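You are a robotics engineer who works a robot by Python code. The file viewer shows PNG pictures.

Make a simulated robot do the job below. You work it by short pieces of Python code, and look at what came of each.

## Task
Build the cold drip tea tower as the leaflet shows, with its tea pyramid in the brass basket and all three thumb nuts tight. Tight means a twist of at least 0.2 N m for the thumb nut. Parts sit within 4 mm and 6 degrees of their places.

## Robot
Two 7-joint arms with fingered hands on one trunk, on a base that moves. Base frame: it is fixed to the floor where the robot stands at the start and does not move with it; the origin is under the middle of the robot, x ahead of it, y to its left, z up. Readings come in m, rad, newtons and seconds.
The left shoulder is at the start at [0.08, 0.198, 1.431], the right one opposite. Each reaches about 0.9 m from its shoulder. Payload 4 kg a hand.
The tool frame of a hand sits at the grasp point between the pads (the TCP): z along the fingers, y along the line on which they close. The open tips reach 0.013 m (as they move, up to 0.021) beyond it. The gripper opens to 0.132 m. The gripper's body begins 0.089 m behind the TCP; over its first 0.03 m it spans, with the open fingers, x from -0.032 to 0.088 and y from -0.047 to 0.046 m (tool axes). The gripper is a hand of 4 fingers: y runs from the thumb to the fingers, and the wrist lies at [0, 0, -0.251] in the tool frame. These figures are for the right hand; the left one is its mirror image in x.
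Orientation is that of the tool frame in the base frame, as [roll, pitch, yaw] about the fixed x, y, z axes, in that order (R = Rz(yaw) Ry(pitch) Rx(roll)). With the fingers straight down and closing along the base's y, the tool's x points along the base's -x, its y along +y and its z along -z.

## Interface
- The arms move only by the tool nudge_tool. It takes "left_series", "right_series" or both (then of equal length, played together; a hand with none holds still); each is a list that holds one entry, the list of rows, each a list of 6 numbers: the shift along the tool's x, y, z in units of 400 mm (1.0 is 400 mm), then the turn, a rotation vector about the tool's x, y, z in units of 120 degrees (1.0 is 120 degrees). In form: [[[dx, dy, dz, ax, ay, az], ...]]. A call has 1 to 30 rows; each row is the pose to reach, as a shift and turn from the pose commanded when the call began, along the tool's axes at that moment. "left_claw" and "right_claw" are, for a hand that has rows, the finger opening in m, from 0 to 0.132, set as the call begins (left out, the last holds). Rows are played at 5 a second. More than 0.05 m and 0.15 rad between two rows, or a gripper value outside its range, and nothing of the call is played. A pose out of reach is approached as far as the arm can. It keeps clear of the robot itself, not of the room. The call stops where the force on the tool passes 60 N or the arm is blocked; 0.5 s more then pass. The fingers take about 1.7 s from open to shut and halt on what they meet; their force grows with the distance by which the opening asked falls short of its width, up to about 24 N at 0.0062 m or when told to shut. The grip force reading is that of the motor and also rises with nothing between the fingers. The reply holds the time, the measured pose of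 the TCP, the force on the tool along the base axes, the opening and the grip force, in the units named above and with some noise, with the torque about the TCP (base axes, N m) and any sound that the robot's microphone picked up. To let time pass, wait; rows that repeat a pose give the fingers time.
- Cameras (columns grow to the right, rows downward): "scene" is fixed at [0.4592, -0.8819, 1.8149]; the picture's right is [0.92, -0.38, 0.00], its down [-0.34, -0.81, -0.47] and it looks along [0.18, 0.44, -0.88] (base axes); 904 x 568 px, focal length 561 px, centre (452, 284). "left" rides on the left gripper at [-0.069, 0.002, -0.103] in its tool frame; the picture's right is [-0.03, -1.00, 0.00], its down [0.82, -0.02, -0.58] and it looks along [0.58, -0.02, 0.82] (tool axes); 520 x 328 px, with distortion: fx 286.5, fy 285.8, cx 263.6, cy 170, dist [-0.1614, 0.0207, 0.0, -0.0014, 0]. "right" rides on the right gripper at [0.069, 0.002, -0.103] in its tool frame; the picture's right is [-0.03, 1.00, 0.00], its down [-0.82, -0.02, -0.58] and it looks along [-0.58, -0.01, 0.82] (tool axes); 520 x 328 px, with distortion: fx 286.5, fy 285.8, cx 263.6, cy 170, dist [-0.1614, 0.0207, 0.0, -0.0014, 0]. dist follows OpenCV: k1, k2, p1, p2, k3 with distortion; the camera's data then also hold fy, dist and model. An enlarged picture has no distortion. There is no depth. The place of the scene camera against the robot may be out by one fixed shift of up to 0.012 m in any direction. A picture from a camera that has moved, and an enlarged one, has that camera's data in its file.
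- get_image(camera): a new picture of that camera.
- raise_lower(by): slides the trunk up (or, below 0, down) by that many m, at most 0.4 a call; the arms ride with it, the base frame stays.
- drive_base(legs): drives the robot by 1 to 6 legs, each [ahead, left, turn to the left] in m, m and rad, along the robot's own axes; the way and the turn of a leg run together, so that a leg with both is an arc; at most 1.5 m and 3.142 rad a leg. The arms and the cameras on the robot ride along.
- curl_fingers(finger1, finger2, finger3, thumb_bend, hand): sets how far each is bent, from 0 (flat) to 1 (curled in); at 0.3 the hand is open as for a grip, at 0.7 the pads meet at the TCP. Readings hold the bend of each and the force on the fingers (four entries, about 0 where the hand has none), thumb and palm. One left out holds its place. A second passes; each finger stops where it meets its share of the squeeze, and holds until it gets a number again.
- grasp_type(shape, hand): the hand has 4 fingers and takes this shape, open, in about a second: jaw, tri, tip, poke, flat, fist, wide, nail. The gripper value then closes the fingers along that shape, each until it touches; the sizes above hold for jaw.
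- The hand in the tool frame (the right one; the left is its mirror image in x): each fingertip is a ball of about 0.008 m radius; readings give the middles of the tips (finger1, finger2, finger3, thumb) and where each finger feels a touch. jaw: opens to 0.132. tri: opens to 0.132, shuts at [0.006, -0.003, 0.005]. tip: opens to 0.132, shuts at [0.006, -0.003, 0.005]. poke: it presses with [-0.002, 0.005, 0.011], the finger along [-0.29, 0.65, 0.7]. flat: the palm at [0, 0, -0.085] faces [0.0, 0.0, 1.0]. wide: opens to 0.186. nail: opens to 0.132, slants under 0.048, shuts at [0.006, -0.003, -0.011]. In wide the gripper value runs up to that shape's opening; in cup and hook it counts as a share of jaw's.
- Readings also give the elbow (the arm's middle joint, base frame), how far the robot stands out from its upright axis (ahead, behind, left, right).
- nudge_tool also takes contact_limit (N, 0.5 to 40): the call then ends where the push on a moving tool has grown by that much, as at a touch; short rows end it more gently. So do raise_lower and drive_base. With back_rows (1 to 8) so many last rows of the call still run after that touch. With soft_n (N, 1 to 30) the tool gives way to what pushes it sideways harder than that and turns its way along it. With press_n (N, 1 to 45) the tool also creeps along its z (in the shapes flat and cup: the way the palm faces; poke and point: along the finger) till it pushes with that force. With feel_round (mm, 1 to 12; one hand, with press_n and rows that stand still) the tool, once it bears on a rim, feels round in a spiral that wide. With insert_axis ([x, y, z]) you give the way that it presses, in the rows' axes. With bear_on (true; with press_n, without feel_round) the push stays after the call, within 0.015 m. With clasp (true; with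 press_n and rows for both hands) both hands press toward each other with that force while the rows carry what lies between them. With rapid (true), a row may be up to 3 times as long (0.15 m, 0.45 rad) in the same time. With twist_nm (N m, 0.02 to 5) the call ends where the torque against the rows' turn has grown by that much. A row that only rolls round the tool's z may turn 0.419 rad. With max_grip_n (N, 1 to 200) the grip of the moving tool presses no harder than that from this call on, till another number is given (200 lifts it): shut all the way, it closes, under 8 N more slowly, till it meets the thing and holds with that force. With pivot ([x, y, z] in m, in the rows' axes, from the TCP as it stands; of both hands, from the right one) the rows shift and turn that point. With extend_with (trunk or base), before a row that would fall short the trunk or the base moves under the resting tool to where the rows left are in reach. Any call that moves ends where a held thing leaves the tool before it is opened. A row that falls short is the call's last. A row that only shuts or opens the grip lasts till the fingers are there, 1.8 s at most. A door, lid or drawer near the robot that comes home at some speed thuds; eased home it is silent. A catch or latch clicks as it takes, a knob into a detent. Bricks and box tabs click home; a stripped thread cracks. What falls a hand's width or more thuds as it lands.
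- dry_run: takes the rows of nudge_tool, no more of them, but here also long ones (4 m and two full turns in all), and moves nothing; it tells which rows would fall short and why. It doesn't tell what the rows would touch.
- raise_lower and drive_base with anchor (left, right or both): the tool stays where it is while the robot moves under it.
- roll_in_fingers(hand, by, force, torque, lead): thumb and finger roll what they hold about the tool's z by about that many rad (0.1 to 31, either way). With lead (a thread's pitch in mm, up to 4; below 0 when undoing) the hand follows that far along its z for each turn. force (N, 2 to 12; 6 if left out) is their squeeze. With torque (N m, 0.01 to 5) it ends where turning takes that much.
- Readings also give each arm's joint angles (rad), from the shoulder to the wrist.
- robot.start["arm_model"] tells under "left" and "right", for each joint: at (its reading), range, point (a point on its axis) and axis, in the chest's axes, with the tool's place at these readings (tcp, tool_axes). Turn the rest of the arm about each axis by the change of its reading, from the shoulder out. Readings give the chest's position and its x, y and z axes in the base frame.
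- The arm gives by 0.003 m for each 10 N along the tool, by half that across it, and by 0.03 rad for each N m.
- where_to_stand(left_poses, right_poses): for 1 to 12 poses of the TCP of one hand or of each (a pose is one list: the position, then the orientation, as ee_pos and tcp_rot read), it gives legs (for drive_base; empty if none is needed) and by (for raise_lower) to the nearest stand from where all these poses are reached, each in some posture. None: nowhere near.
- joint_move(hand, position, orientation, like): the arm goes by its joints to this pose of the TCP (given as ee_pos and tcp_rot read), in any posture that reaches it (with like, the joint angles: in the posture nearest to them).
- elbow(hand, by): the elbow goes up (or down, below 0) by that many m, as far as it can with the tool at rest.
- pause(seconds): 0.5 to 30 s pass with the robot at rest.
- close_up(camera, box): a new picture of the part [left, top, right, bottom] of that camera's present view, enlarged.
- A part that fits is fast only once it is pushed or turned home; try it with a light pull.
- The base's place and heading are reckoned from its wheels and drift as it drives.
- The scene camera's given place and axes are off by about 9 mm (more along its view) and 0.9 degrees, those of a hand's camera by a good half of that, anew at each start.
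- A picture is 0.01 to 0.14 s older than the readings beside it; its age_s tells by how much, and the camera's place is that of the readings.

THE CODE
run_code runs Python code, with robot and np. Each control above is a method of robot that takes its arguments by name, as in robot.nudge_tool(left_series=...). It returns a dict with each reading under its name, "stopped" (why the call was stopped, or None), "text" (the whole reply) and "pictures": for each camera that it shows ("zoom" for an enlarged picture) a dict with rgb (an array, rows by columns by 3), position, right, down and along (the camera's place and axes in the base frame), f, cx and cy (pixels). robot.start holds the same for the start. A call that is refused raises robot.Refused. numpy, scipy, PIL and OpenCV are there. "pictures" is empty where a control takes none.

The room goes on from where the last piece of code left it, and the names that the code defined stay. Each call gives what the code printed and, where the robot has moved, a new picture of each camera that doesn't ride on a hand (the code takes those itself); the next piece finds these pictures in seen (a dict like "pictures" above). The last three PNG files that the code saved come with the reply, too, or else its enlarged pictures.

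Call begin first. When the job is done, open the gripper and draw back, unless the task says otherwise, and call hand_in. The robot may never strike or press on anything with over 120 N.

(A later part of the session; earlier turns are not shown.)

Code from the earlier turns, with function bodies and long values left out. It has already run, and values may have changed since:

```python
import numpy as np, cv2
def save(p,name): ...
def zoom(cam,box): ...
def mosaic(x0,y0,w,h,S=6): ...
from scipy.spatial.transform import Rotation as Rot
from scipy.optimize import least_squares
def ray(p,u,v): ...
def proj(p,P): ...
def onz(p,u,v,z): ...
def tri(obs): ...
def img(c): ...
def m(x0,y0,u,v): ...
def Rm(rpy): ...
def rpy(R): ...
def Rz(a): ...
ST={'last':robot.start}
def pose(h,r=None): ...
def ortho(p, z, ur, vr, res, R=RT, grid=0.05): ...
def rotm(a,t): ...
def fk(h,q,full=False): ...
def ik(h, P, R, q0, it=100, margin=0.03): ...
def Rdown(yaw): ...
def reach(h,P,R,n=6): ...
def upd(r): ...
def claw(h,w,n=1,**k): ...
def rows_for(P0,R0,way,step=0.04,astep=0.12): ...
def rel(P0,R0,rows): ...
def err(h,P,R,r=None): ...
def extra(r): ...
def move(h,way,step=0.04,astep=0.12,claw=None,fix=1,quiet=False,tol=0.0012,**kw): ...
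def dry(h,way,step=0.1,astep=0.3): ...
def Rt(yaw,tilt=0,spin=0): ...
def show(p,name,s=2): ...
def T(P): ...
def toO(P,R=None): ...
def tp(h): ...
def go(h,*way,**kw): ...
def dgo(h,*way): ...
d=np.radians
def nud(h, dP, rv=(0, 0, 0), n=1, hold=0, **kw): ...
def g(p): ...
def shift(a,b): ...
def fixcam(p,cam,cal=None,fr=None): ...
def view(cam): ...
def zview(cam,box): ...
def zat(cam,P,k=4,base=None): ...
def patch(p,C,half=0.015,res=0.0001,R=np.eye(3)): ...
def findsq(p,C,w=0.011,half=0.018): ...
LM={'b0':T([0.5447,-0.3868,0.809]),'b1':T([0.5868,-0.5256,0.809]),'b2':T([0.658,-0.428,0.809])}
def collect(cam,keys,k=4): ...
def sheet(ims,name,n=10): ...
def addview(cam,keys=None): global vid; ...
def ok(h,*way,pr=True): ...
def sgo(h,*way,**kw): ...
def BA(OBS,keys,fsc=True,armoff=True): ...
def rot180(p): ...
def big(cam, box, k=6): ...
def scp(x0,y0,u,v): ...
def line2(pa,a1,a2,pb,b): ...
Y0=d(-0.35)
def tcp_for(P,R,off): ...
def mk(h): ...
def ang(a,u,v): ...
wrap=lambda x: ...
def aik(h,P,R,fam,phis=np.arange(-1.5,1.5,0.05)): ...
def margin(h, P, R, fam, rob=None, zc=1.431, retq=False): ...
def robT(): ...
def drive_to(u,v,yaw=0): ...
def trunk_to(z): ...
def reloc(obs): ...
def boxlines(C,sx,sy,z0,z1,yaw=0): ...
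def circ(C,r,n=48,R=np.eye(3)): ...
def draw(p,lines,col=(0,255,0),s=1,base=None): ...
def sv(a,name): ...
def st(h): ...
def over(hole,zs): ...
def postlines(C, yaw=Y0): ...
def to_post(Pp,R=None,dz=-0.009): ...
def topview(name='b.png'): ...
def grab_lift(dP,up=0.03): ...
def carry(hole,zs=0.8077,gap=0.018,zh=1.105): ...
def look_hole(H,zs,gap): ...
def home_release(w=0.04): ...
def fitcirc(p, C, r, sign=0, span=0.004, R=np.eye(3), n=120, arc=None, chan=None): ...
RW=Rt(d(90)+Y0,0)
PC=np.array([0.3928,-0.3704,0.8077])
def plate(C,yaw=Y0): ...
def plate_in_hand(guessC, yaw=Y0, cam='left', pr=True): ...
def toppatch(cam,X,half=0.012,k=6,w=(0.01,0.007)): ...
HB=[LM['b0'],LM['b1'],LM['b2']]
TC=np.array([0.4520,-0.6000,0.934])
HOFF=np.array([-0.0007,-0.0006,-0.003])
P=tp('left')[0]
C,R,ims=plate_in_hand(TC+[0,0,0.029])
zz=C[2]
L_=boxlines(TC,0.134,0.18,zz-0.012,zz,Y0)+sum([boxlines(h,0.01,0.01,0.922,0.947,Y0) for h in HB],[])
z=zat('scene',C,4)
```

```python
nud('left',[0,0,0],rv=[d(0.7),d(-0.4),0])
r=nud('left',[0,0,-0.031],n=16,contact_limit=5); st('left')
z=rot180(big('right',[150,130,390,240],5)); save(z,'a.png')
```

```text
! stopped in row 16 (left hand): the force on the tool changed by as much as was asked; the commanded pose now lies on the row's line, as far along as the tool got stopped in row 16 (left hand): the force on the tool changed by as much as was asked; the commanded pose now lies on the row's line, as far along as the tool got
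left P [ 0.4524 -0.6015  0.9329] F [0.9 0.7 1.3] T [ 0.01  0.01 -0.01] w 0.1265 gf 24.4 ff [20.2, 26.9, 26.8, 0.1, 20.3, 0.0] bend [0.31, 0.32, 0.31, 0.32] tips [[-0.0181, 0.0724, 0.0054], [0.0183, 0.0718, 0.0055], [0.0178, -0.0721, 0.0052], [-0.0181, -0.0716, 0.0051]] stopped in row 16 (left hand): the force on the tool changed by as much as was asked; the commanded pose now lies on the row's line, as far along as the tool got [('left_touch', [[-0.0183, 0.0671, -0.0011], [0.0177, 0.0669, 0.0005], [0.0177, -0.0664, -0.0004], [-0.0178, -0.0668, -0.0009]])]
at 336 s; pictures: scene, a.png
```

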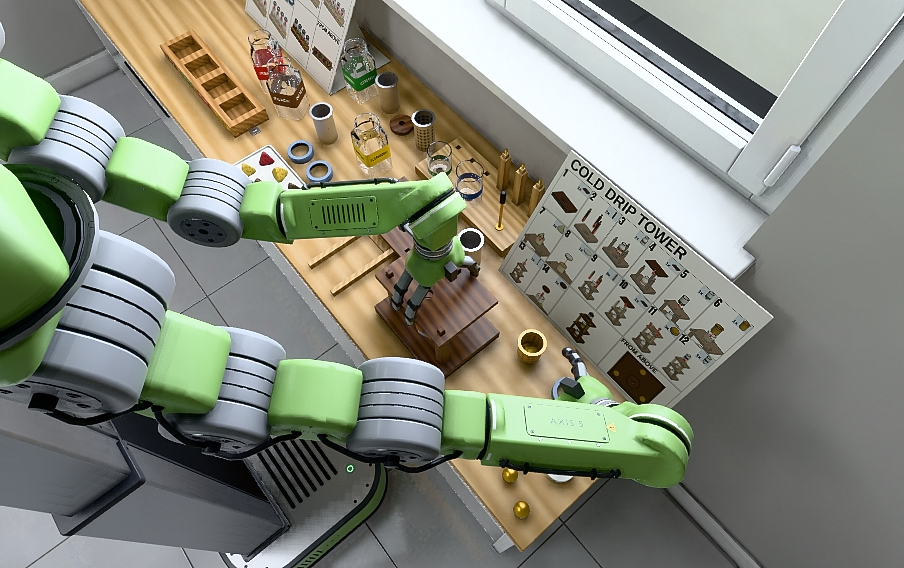

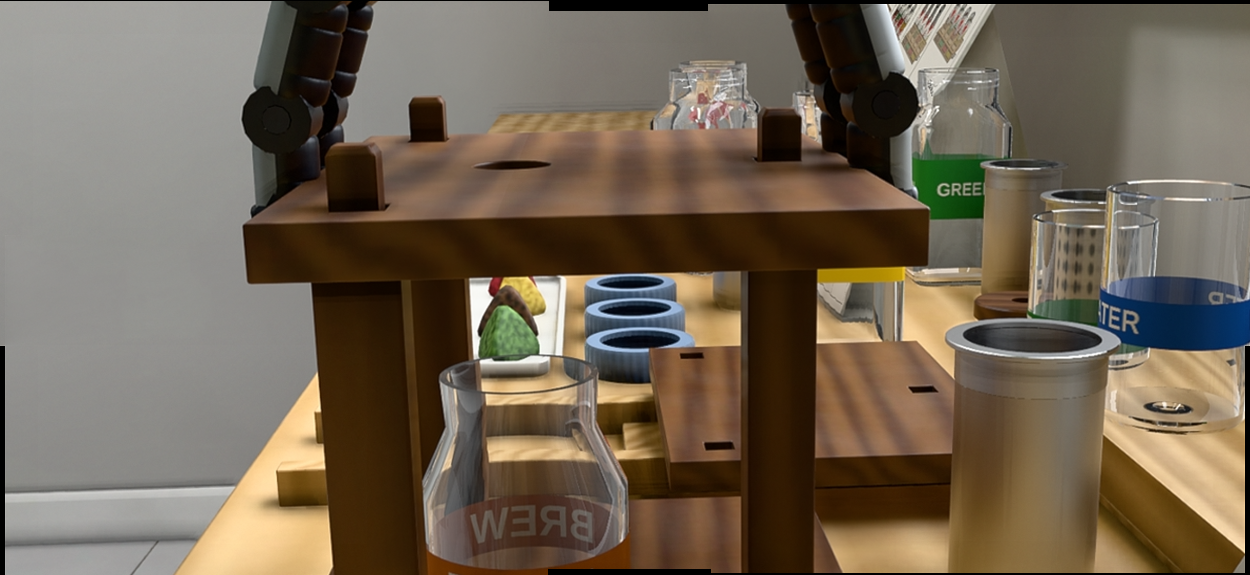

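```python
r=nud('left',[0,0,-0.004],n=4,contact_limit=9); st('left')
claw('left',0.15,n=2); nud('left',[0,0,0.08],n=5,contact_limit=4)
upd(robot.grasp_type(shape='jaw',hand='left'))
RG=Rt(0,d(22))
for P in [[0.686,-0.321,0.86],[0.686,-0.321,1.03],[0.433,-0.6,1.04],[0.433,-0.6,0.985]]: print(P,[round(margin('left',P,RG,1,zc=zc),2) for zc in (1.43,1.38,1.33)])
sgo('left',([0.46,-0.58,1.06],Rt(d(30),d(15))),([0.45,-0.60,1.08],Rt(0,d(30)))); robot.pause(seconds=0.5)
z=big('left',[130,60,390,260],4); sv(draw(z,plate(TC)),'a.png')
print(fitcirc(z,[0.433,-0.6,0.934],0.01,1,0.004,chan=0))
print(fitcirc(zat('scene',[0.433,-0.6,0.934],6),[0.433,-0.6,0.934],0.01,0,0.003))
z=rot180(big('right',[150,130,390,240],5)); save(z,'b.png')
```

```text
left P [ 0.4524 -0.6014  0.9327] F [-0.9  0.3  7.1] T [0.06 0.07 0.01] w 0.1265 gf 24.4 ff [19.9, 26.9, 26.5, 0.0, 20.1, 0.1] bend [0.31, 0.32, 0.31, 0.32] tips [[-0.0181, 0.0724, 0.0054], [0.0183, 0.0718, 0.0055], [0.0178, -0.0721, 0.0052], [-0.0181, -0.0716, 0.0051]]  [('left_touch', [[-0.018, 0.0663, -0.0009], [0.0179, 0.0672, 0.0007], [0.0174, -0.067, 0.0007], [-0.0181, -0.0669, -0.0023]])]
[0.686, -0.321, 0.86] [np.float64(0.09), np.float64(0.17), np.float64(0.24)]
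[0.686, -0.321, 1.03] [np.float64(0.36), np.float64(0.48), np.float64(0.58)]
[0.433, -0.6, 1.04] [np.float64(0.66), np.float64(0.53), np.float64(0.39)]
[0.433, -0.6, 0.985] [np.float64(0.72), np.float64(0.71), np.float64(0.56)]
left at [ 0.4506 -0.6     1.0802] err mm [-0.6  0.  -0.2] deg [ 0.1 -0.1  0.1] F [ 0.4  0.1 -0.9] w 0.1315
(array([ 0.4336, -0.5999,  0.934 ]), np.float64(0.009294350903114212), np.float64(0.9166666666666666))
(array([ 0.4331, -0.6   ,  0.934 ]), np.float64(0.01003234087518601), np.float64(0.9583333333333334))
at 349 s; pictures: scene, a.png, b.png
```

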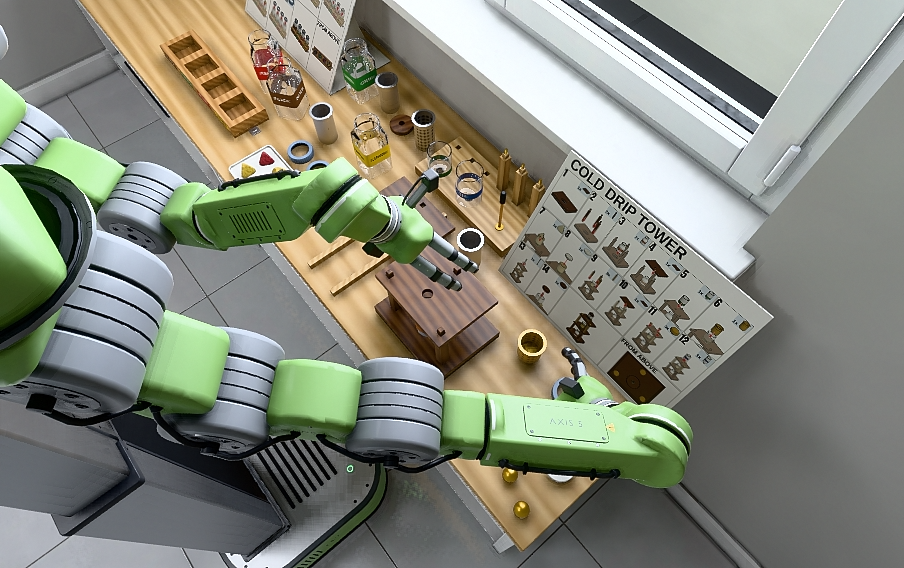

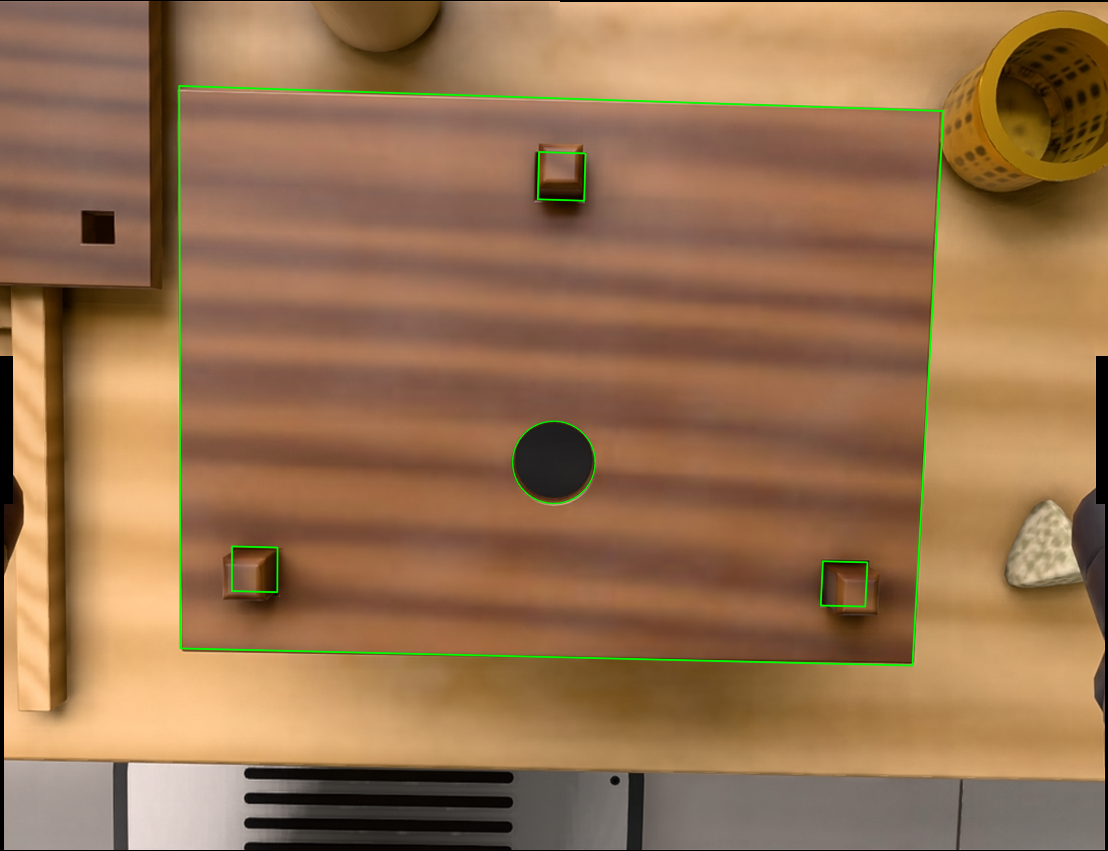

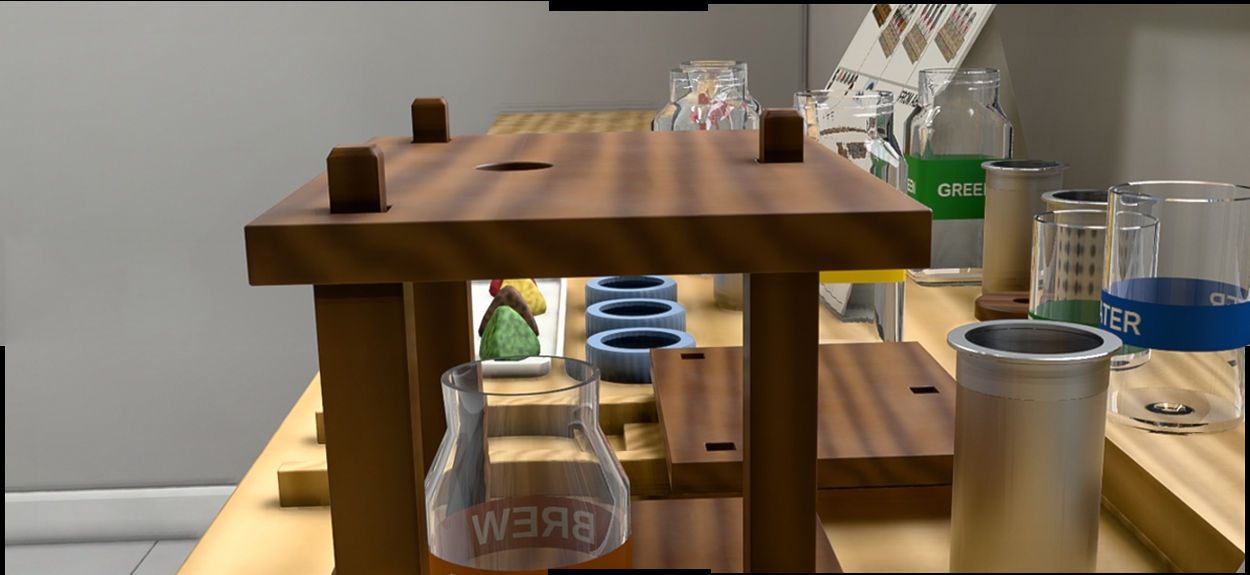

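```python
def trunk_anch(z):
    r=upd(robot.raise_lower(by=float(z-ST['last']['chest position'][2]),anchor='both')); print('trunk',r['stopped'],extra(r),r['chest position'][2],tp('left')[0],tp('right')[0]); return r
RG=Rt(d(5),d(22))
sgo('left',([0.62,-0.35,1.02],RG),fix=0)
trunk_anch(1.35)
TG=np.array([0.686,-0.3207,0.8725])
sgo('left',([0.686,-0.321,0.93],RG),claw=0.063); robot.pause(seconds=0.5)
z=zat('left',TG,2.5); X,rr,q=fitcirc(z,TG,0.028,1,0.003); print(X,rr,q); sv(draw(z,circ(X,rr),s=2),'a.png')
zs=zat('scene',TG,6); print(fitcirc(zs,TG,0.028,1,0.003)); show(view('left'),'b.png')
```

```text
left at [ 0.6218 -0.3519  1.0231] err mm [-1.8  1.9 -3.1] deg [0.1 0.2 0.3] F [ 0.2 -0.3 -0.1] w 0.1315
trunk None right hand out of reach, approached as far as the arm can: row 1 1.4034 [ 0.622  -0.3519  1.0233] [ 0.4587 -0.8503  0.9444]
left at [ 0.6869 -0.3207  0.928 ] err mm [-0.9 -0.3  2. ] deg [-0.1  0.1  0.1] F [0.9 0.  0.4] w 0.0622
[ 0.6868 -0.3223  0.8725] 0.026893887252193865 0.6083333333333333
(array([ 0.6861, -0.3207,  0.8725]), np.float64(0.026873551346449445), np.float64(0.5083333333333333))
at 357 s; pictures: scene, a.png, b.png
```

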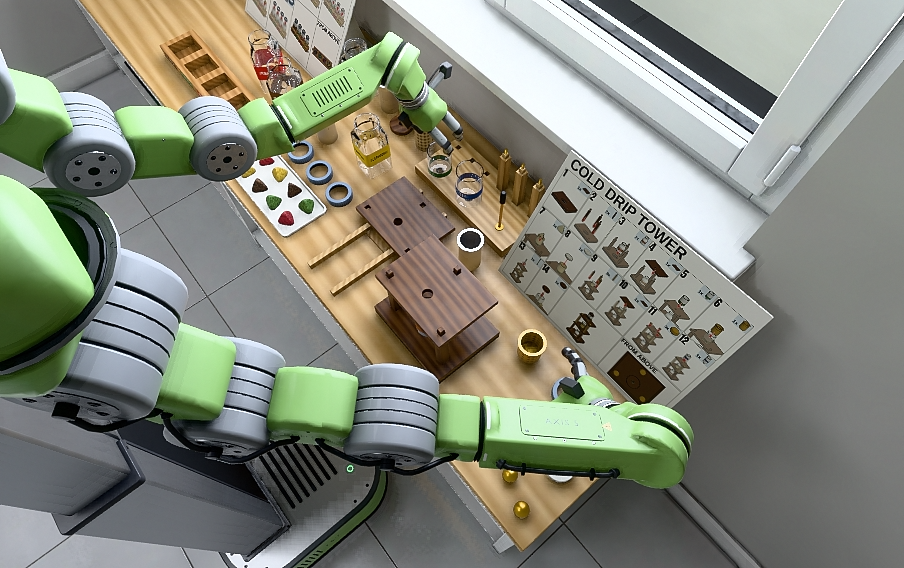

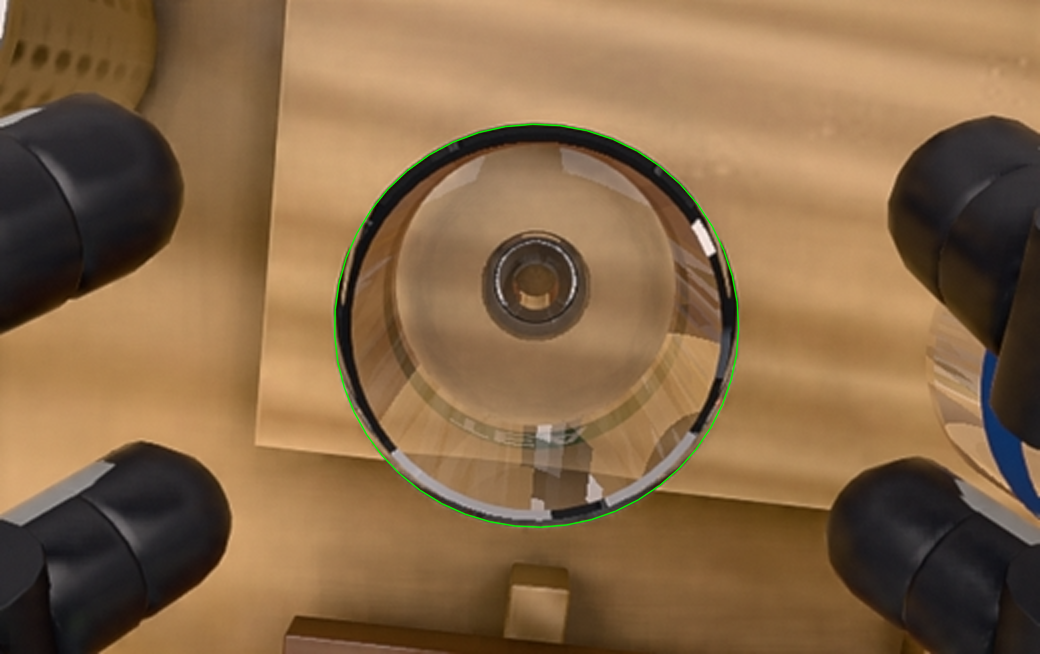

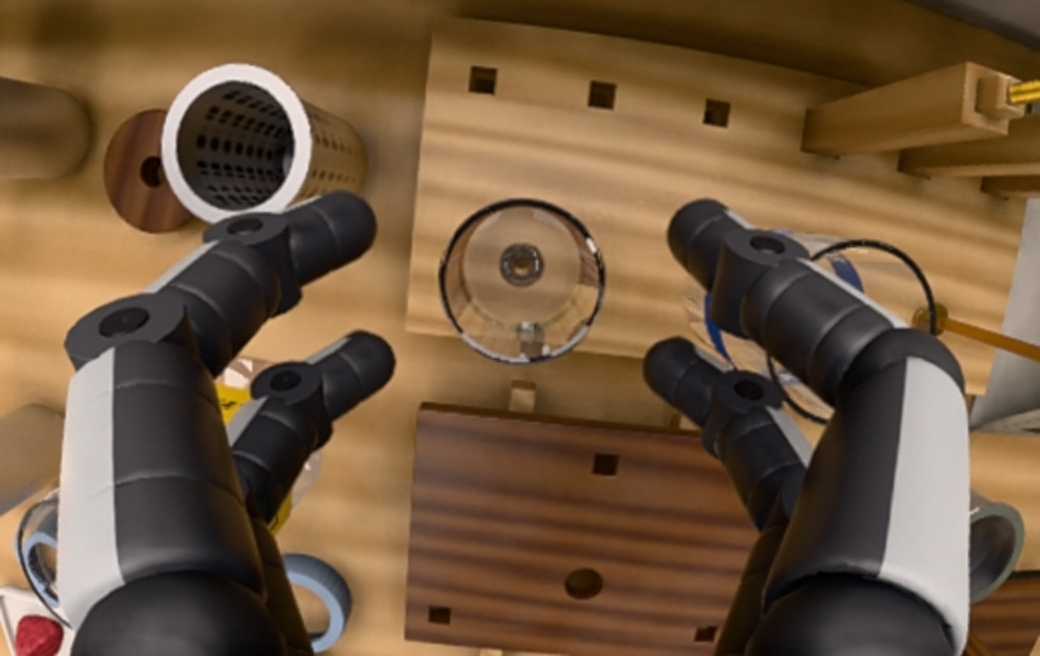

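```python
MID=np.array([0,0,0.0048])
G=tcp_for([0.6866,-0.3218,0.8545],RG,MID)
sgo('left',(G+[0,0,0.035],RG)); sgo('left',(G,RG),contact_limit=3,step=0.01); robot.pause(seconds=0.5)
def inhand(h,X):
    P,R=tp(h); return (R.T@(np.array(X)-P)*1000).round(1)
z=zat('left',TG,2); X,rr,q=fitcirc(z,TG,0.027,1,0.003); print(X,rr,q,inhand('left',X-[0,0,0.018])); sv(draw(z,circ(X,rr),s=2),'a.png')
```

```text
left at [ 0.6865 -0.3229  0.8931] err mm [-1.7  1.   0.9] deg [-0.1  0.2 -0.3] F [-0.5 -0.2  0.5] w 0.0628
left at [ 0.6872 -0.3206  0.8594] err mm [-2.3 -1.3 -0.4] deg [ 0.2 -0.2  0.2] F [-0.5 -0.5  0.7] w 0.0628
[ 0.6868 -0.3217  0.8725] 0.025660925352035433 0.575 [ 2.3 -1.   4.4]
at 361 s; pictures: scene, a.png
```

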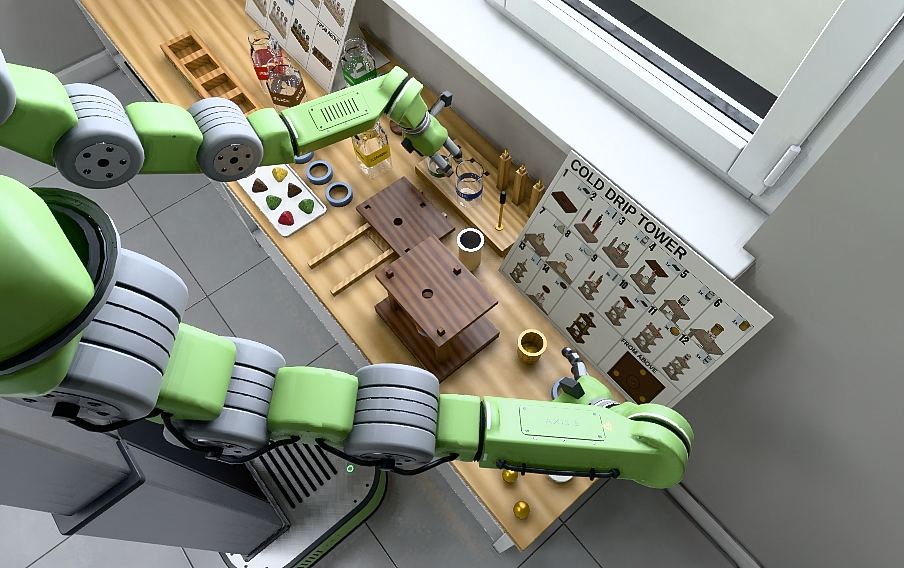

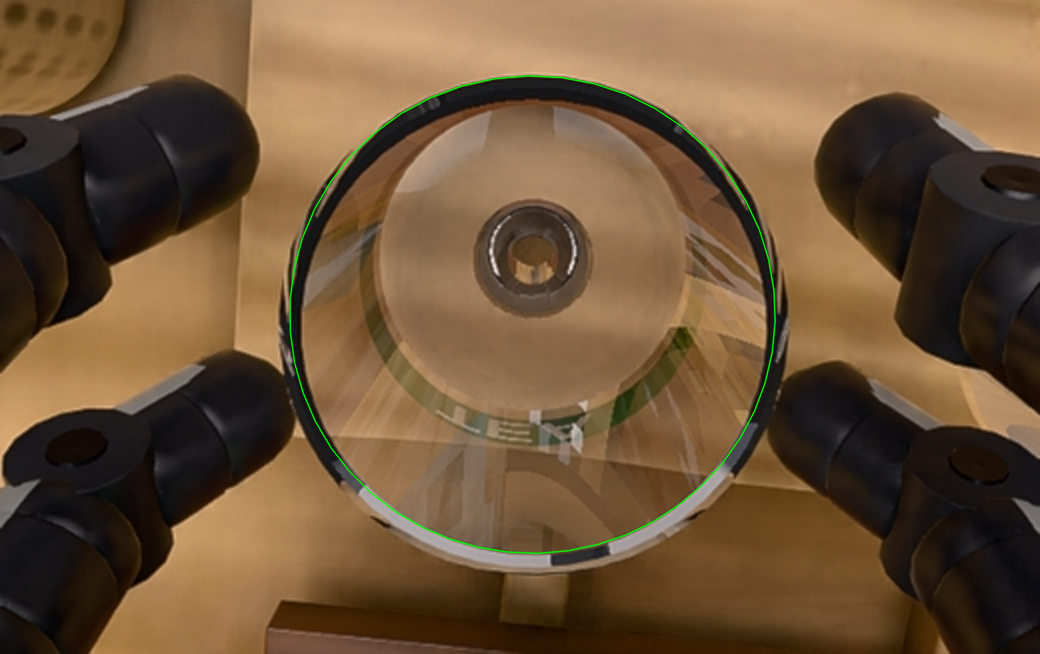

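```python
def fitc(p,C,r,span=0.004,R=np.eye(3),arc=(0,2*np.pi),dr=0.0006,n=180):
    im=cv2.GaussianBlur(np.log(p['rgb'].astype(np.float32)+20),(0,0),0.8)
    A=np.linspace(arc[0],arc[1],n,endpoint=False); D=np.stack([np.cos(A),np.sin(A),0*A],1)@R.T
    rs=np.atleast_1d(r); C=np.array(C,float); e=0.00015
    def score(c,k):
        tot=0
        for r_ in rs:
            P=np.concatenate([c+D*(r_+k-e),c+D*(r_+k+e)]); uv=proj(p,P).astype(np.float32)
            v=cv2.remap(im,uv[None,:,0],uv[None,:,1],cv2.INTER_LINEAR,borderMode=cv2.BORDER_REPLICATE)[0]
            tot+=np.sqrt(np.linalg.norm(v[:n]-v[n:],axis=1)).mean()
        return tot/len(rs)
    best=(0,C,0)
    for sp,stp,ks in [(span,0.0003,[-dr/2,0,dr/2]),(0.0004,0.0001,np.linspace(-dr,dr,7))]:
        c0=best[1]
        for a in np.arange(-sp,sp+1e-9,stp):
            for b in np.arange(-sp,sp+1e-9,stp):
                c=c0+R@[a,b,0]
                for k in ks:
                    s=score(c,k)
                    if s>best[0]: best=(s,c,k)
    return best[1],rs[0]+best[2],round(float(best[0]),2)
X,rr,q=fitc(z,TG,[0.027,0.025]); print(X,rr,q,inhand('left',X-[0,0,0.018]))
P,R=tp('left'); dP=(X-[0,0,0.018])-(P+R@MID); dP[2]=0; print(dP); nud('left',dP)
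claw('left',0.0,n=4,max_grip_n=16); st('left'); Pg=tp('left')[0]
nud('left',[0,0,0.04],n=8,contact_limit=8); upd(robot.pause(seconds=0.7)); st('left')
Xg=TG+tp('left')[0]-Pg
z=zat('left',Xg,2); X,rr,q=fitc(z,Xg,[0.027,0.025]); print(X,rr,q,inhand('left',X)); sv(draw(z,circ(X,rr),s=2),'a.png')
save(zat('scene',TG,6),'b.png')
```

```text
[ 0.6856 -0.322   0.8725] 0.026699999999999998 0.74 [ 3.4 -1.2  3.9]
[-0.0033 -0.0015  0.    ]
left P [ 0.6822 -0.3234  0.8577] F [0.7 0.5 0. ] T [ 0.03  0.03 -0.03] w 0.0383 gf 16.3 ff [13.6, 13.8, 11.9, 0.1, 13.9, 0.1] bend [0.57, 0.59, 0.61, 0.58] tips [[-0.0183, 0.0302, 0.0054], [0.0179, 0.0258, 0.0052], [0.0186, -0.024, 0.0051], [-0.0198, -0.0272, 0.0054]]  [('left_touch', [[-0.0166, 0.0252, 0.0037], [0.0159, 0.0213, 0.0059], [0.0148, -0.021, 0.0072], [-0.017, -0.0216, 0.004]])]
left P [ 0.6811 -0.3227  0.8993] F [ 0.2  0.2 -0.1] T [-0.04  0.02  0.  ] w 0.0386 gf 16.3 ff [14.1, 14.2, 12.2, 0.0, 15.6, 0.0] bend [0.57, 0.59, 0.61, 0.58] tips [[-0.018, 0.0296, 0.005], [0.0179, 0.0258, 0.0052], [0.0186, -0.024, 0.0051], [-0.0192, -0.0258, 0.0054]]  [('left_touch', [[-0.0155, 0.0254, 0.0043], [0.0157, 0.0211, 0.0059], [0.015, -0.0215, 0.0086], [-0.0165, -0.0218, 0.0046]])]
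[ 0.6853 -0.3209  0.9141] 0.0268 0.67 [ -9.6   1.4 -12.1]
at 366 s; pictures: scene, a.png, b.png
```

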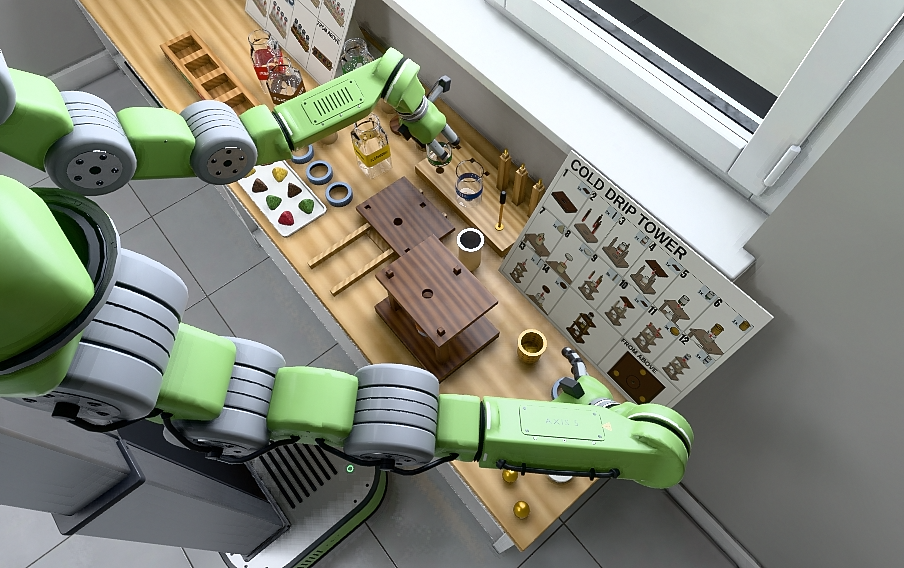

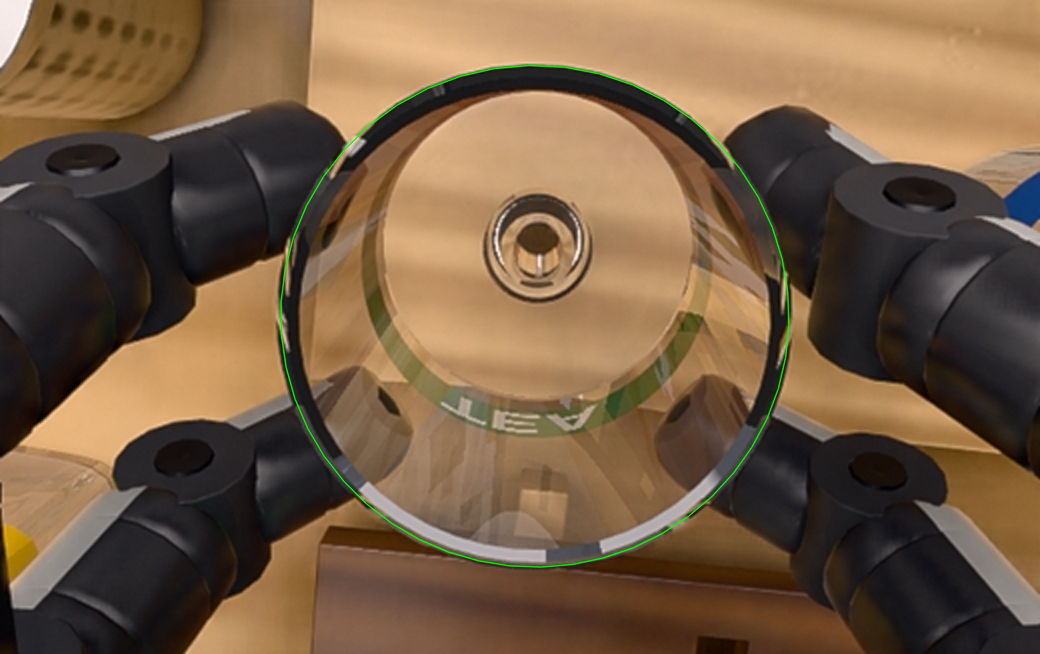

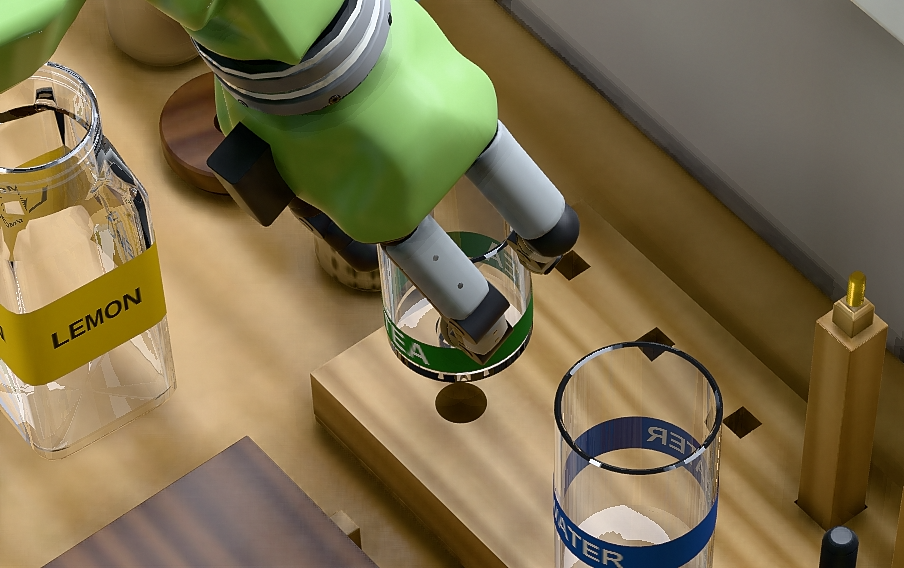

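```python
HM=np.array([0.4331,-0.6000,0.934]); off=np.array([-0.0042,-0.0018,0.0497])
P=tp('left')[0]
sgo('left',([P[0]-0.01,P[1],0.97],RG),[0.60,-0.36,1.045],[HM[0]+off[0],HM[1]+off[1],1.045],HM+off+[0,0,0.024],step=0.025); robot.pause(seconds=0.5); st('left')
gap=tp('left')[0][2]-off[2]-HM[2]
L_=circ(HM,0.01)+circ(HM+[0,0,gap],0.027)+circ(HM+[0,0,gap+0.064],0.027)
z=rot180(big('right',[190,150,330,280],6)); sv(draw(z,L_),'a.png')
z=zat('left',HM+[0,0,gap+0.03],2); sv(draw(z,L_,s=2),'b.png'); print(fitc(z,HM+[0,0,gap+0.0645],[0.027,0.025]))
```

```text
left at [ 0.427  -0.6017  1.0077] err mm [ 1.9 -0.1  0. ] deg [ 0.1 -0.3  0.3] F [ 0.  -0.2 -1.1] w 0.0379
left P [ 0.427  -0.6017  1.0077] F [ 0.  -0.2 -1.1] T [0.02 0.02 0.01] w 0.0379 gf 16.2 ff [15.5, 15.2, 15.1, 0.0, 18.6, 0.0] bend [0.57, 0.6, 0.61, 0.58] tips [[-0.0178, 0.0295, 0.0041], [0.0178, 0.024, 0.0046], [0.0176, -0.023, 0.0053], [-0.018, -0.0269, 0.0047]]  [('left_touch', [[-0.0165, 0.0243, 0.0031], [0.0147, 0.0203, 0.0061], [0.0148, -0.0197, 0.0074], [-0.0156, -0.023, 0.0039]])]
(array([ 0.4311, -0.6002,  1.0225]), np.float64(0.0264), 0.64)
at 372 s; pictures: scene, a.png, b.png
```

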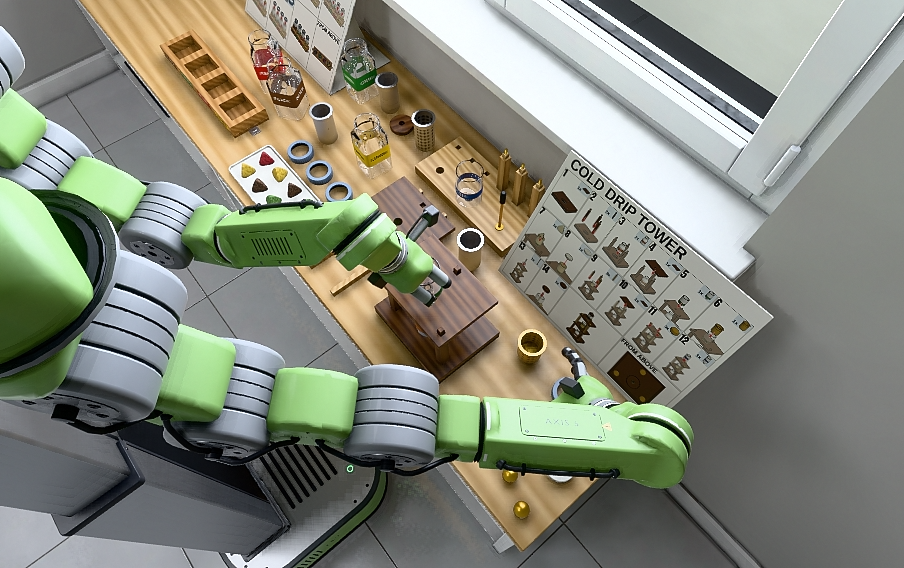

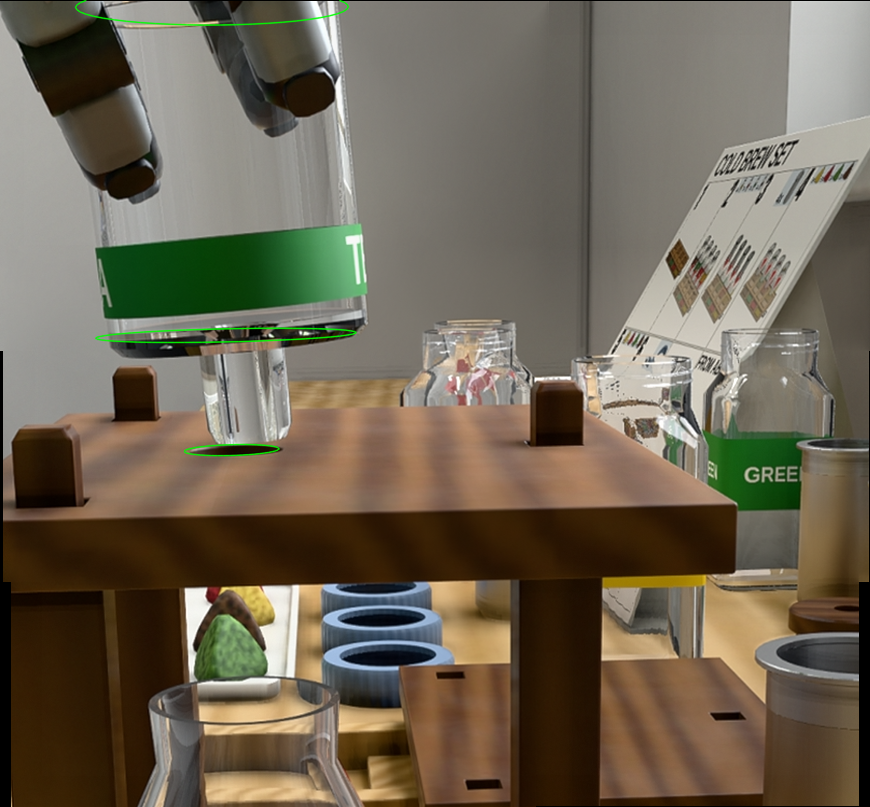

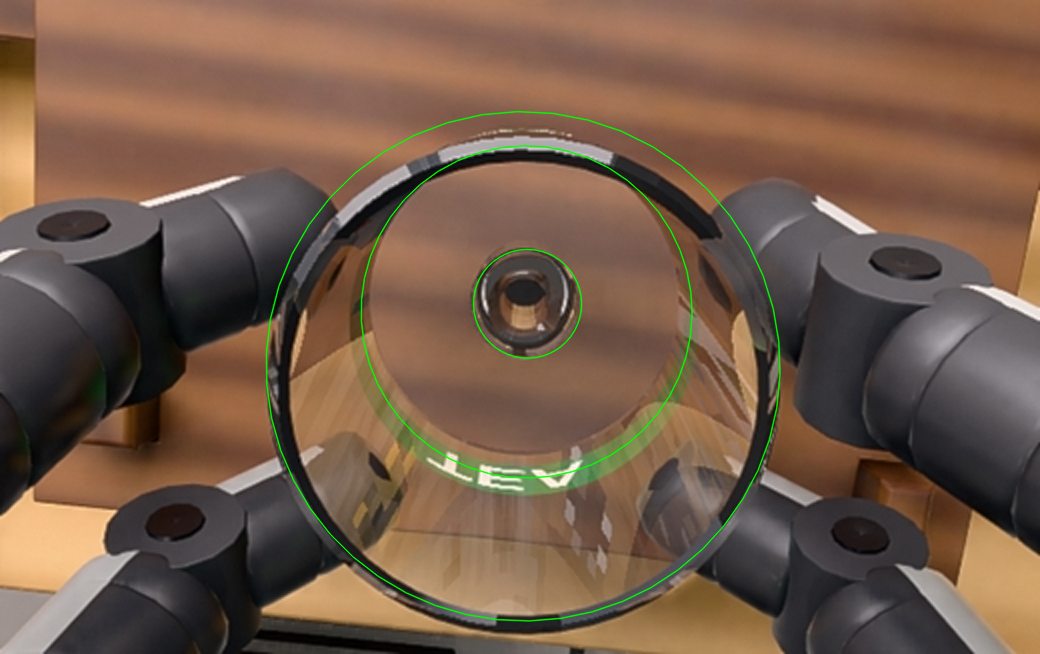

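```python
nud('left',[0.0006,-0.0003,0],rv=[0,d(3.0),0],n=2)
z=rot180(big('right',[190,150,330,280],6)); sv(draw(z,L_),'a.png')
z=zat('left',HM+[0,0,gap+0.03],2); sv(draw(z,L_,s=2),'b.png')
```

```text
at 373 s; pictures: scene, a.png, b.png
```

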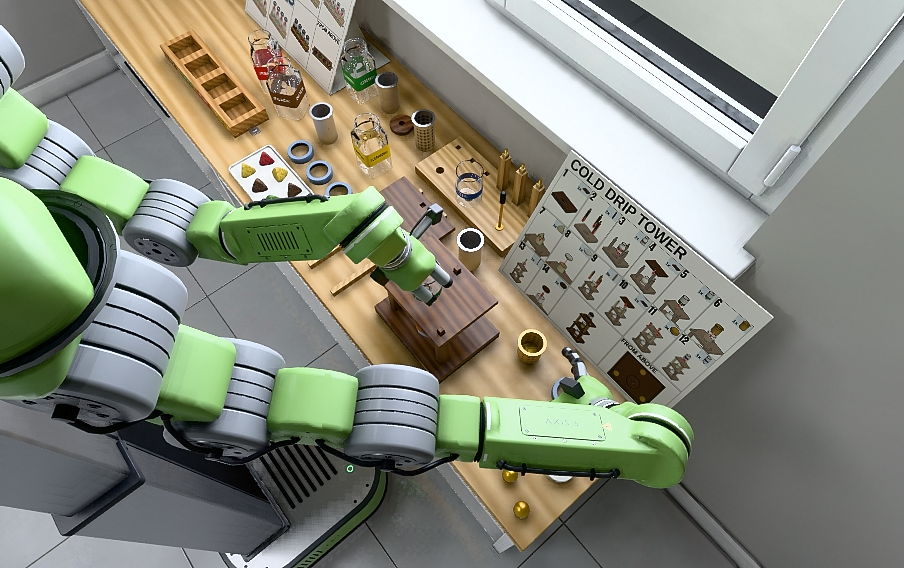

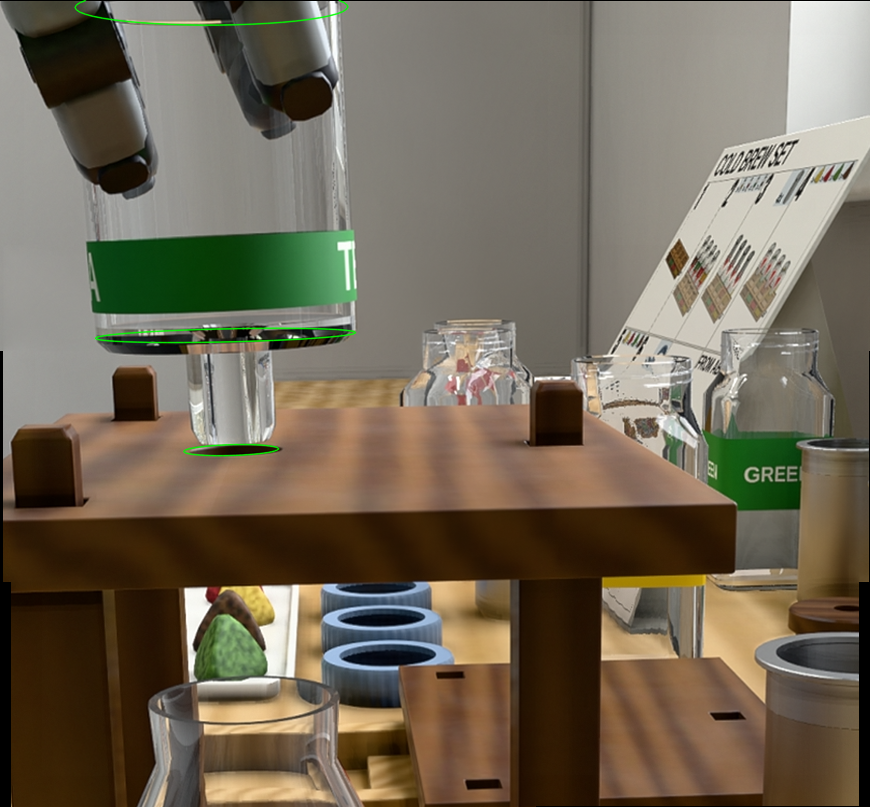

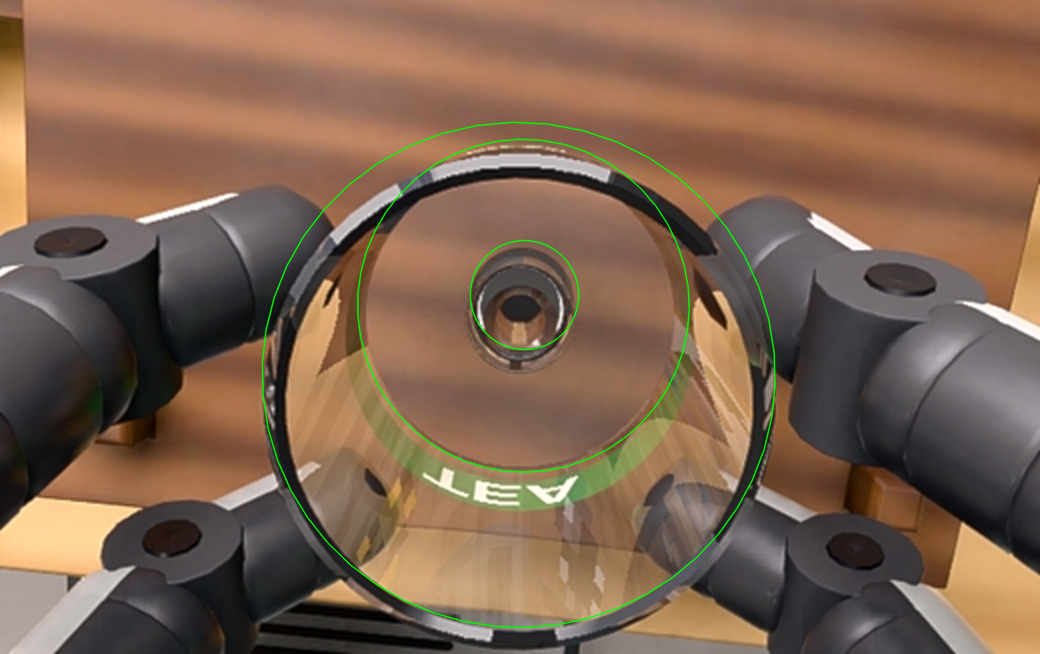

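```python
nud('left',[0.0006,-0.0003,0])
r=nud('left',[0,0,-0.028],n=14,contact_limit=4); st('left')
z=rot180(big('right',[190,150,330,280],6)); save(z,'a.png')
```

```text
! stopped in row 4 (left hand): the force on the tool changed by as much as was asked; the commanded pose now lies on the row's line, as far along as the tool got stopped in row 4 (left hand): the force on the tool changed by as much as was asked; the commanded pose now lies on the row's line, as far along as the tool got
left P [ 0.4288 -0.6027  1.0055] F [-1.3  0.4  0.6] T [ 0.03 -0.01  0.01] w 0.0381 gf 16.2 ff [16.1, 16.0, 15.9, 0.0, 18.4, 0.0] bend [0.57, 0.6, 0.61, 0.58] tips [[-0.0178, 0.0295, 0.0041], [0.0178, 0.024, 0.0046], [0.0176, -0.023, 0.0053], [-0.018, -0.0269, 0.0047]] stopped in row 4 (left hand): the force on the tool changed by as much as was asked; the commanded pose now lies on the row's line, as far along as the tool got [('left_touch', [[-0.0172, 0.025, 0.0046], [0.0151, 0.0223, 0.0067], [0.0145, -0.0197, 0.0078], [-0.0158, -0.0232, 0.0036]])]
at 375 s; pictures: scene, a.png
```

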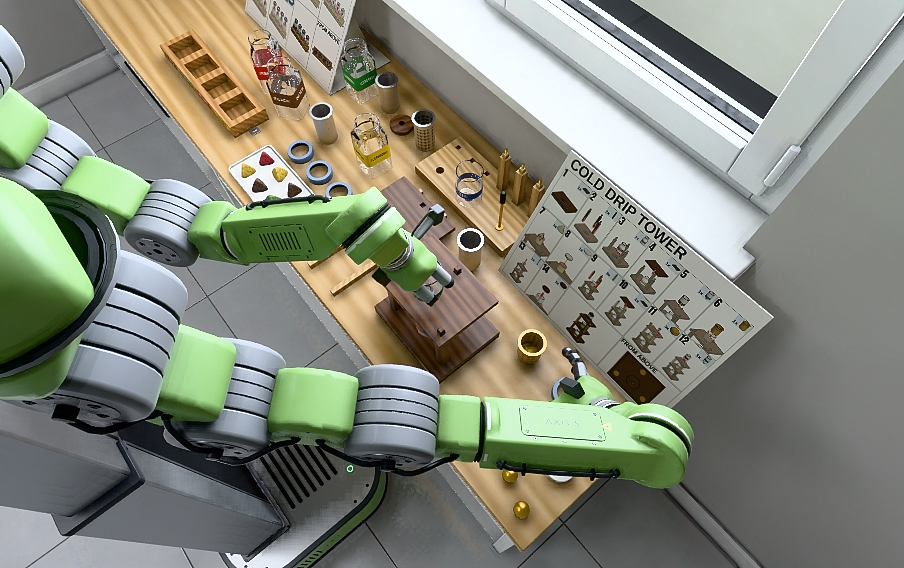

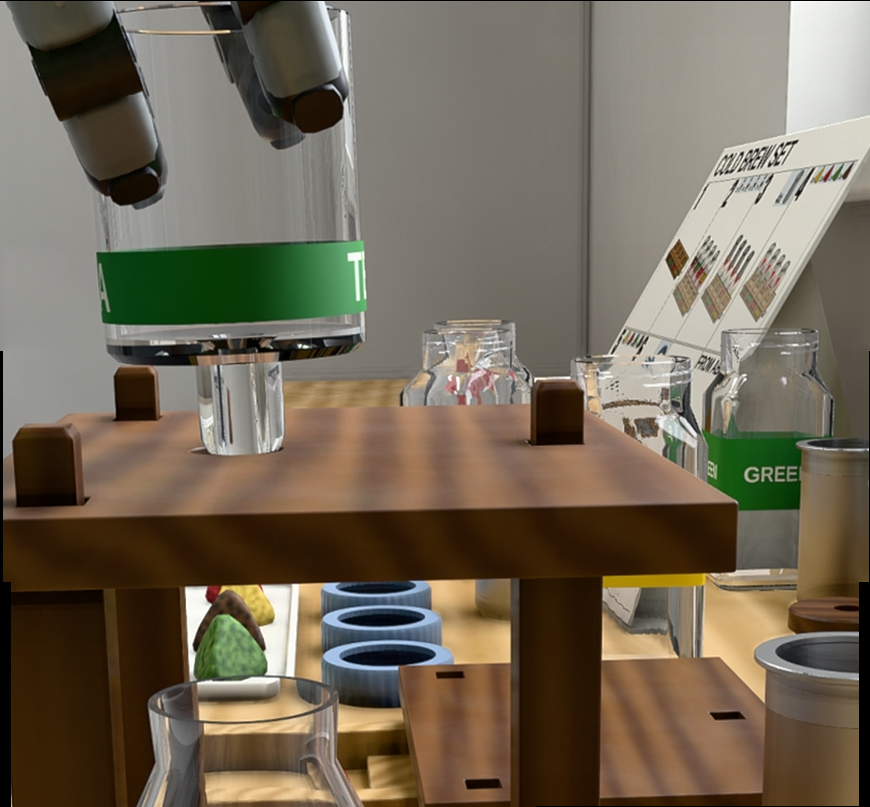

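```python
nud('left',[-0.0014,0.0003,0.0005])
r=nud('left',[0,0,-0.026],n=13,contact_limit=5); st('left')
z=rot180(big('right',[190,150,330,280],6)); save(z,'a.png')
```

```text
! stopped in row 13 (left hand): the force on the tool changed by as much as was asked; the commanded pose now lies on the row's line, as far along as the tool got stopped in row 13 (left hand): the force on the tool changed by as much as was asked; the commanded pose now lies on the row's line, as far along as the tool got
left P [ 0.4279 -0.6028  0.9861] F [-1.2 -0.1  0.9] T [ 0.02  0.09 -0.03] w 0.0381 gf 15.8 ff [16.3, 15.4, 16.1, 0.0, 18.2, 0.0] bend [0.57, 0.6, 0.61, 0.58] tips [[-0.0178, 0.0295, 0.0041], [0.0178, 0.024, 0.0046], [0.0176, -0.023, 0.0053], [-0.018, -0.0269, 0.0047]] stopped in row 13 (left hand): the force on the tool changed by as much as was asked; the commanded pose now lies on the row's line, as far along as the tool got [('left_touch', [[-0.0169, 0.0249, 0.0034], [0.0153, 0.0227, 0.0054], [0.0157, -0.0199, 0.0089], [-0.0158, -0.0229, 0.0038]])]
at 379 s; pictures: scene, a.png
```

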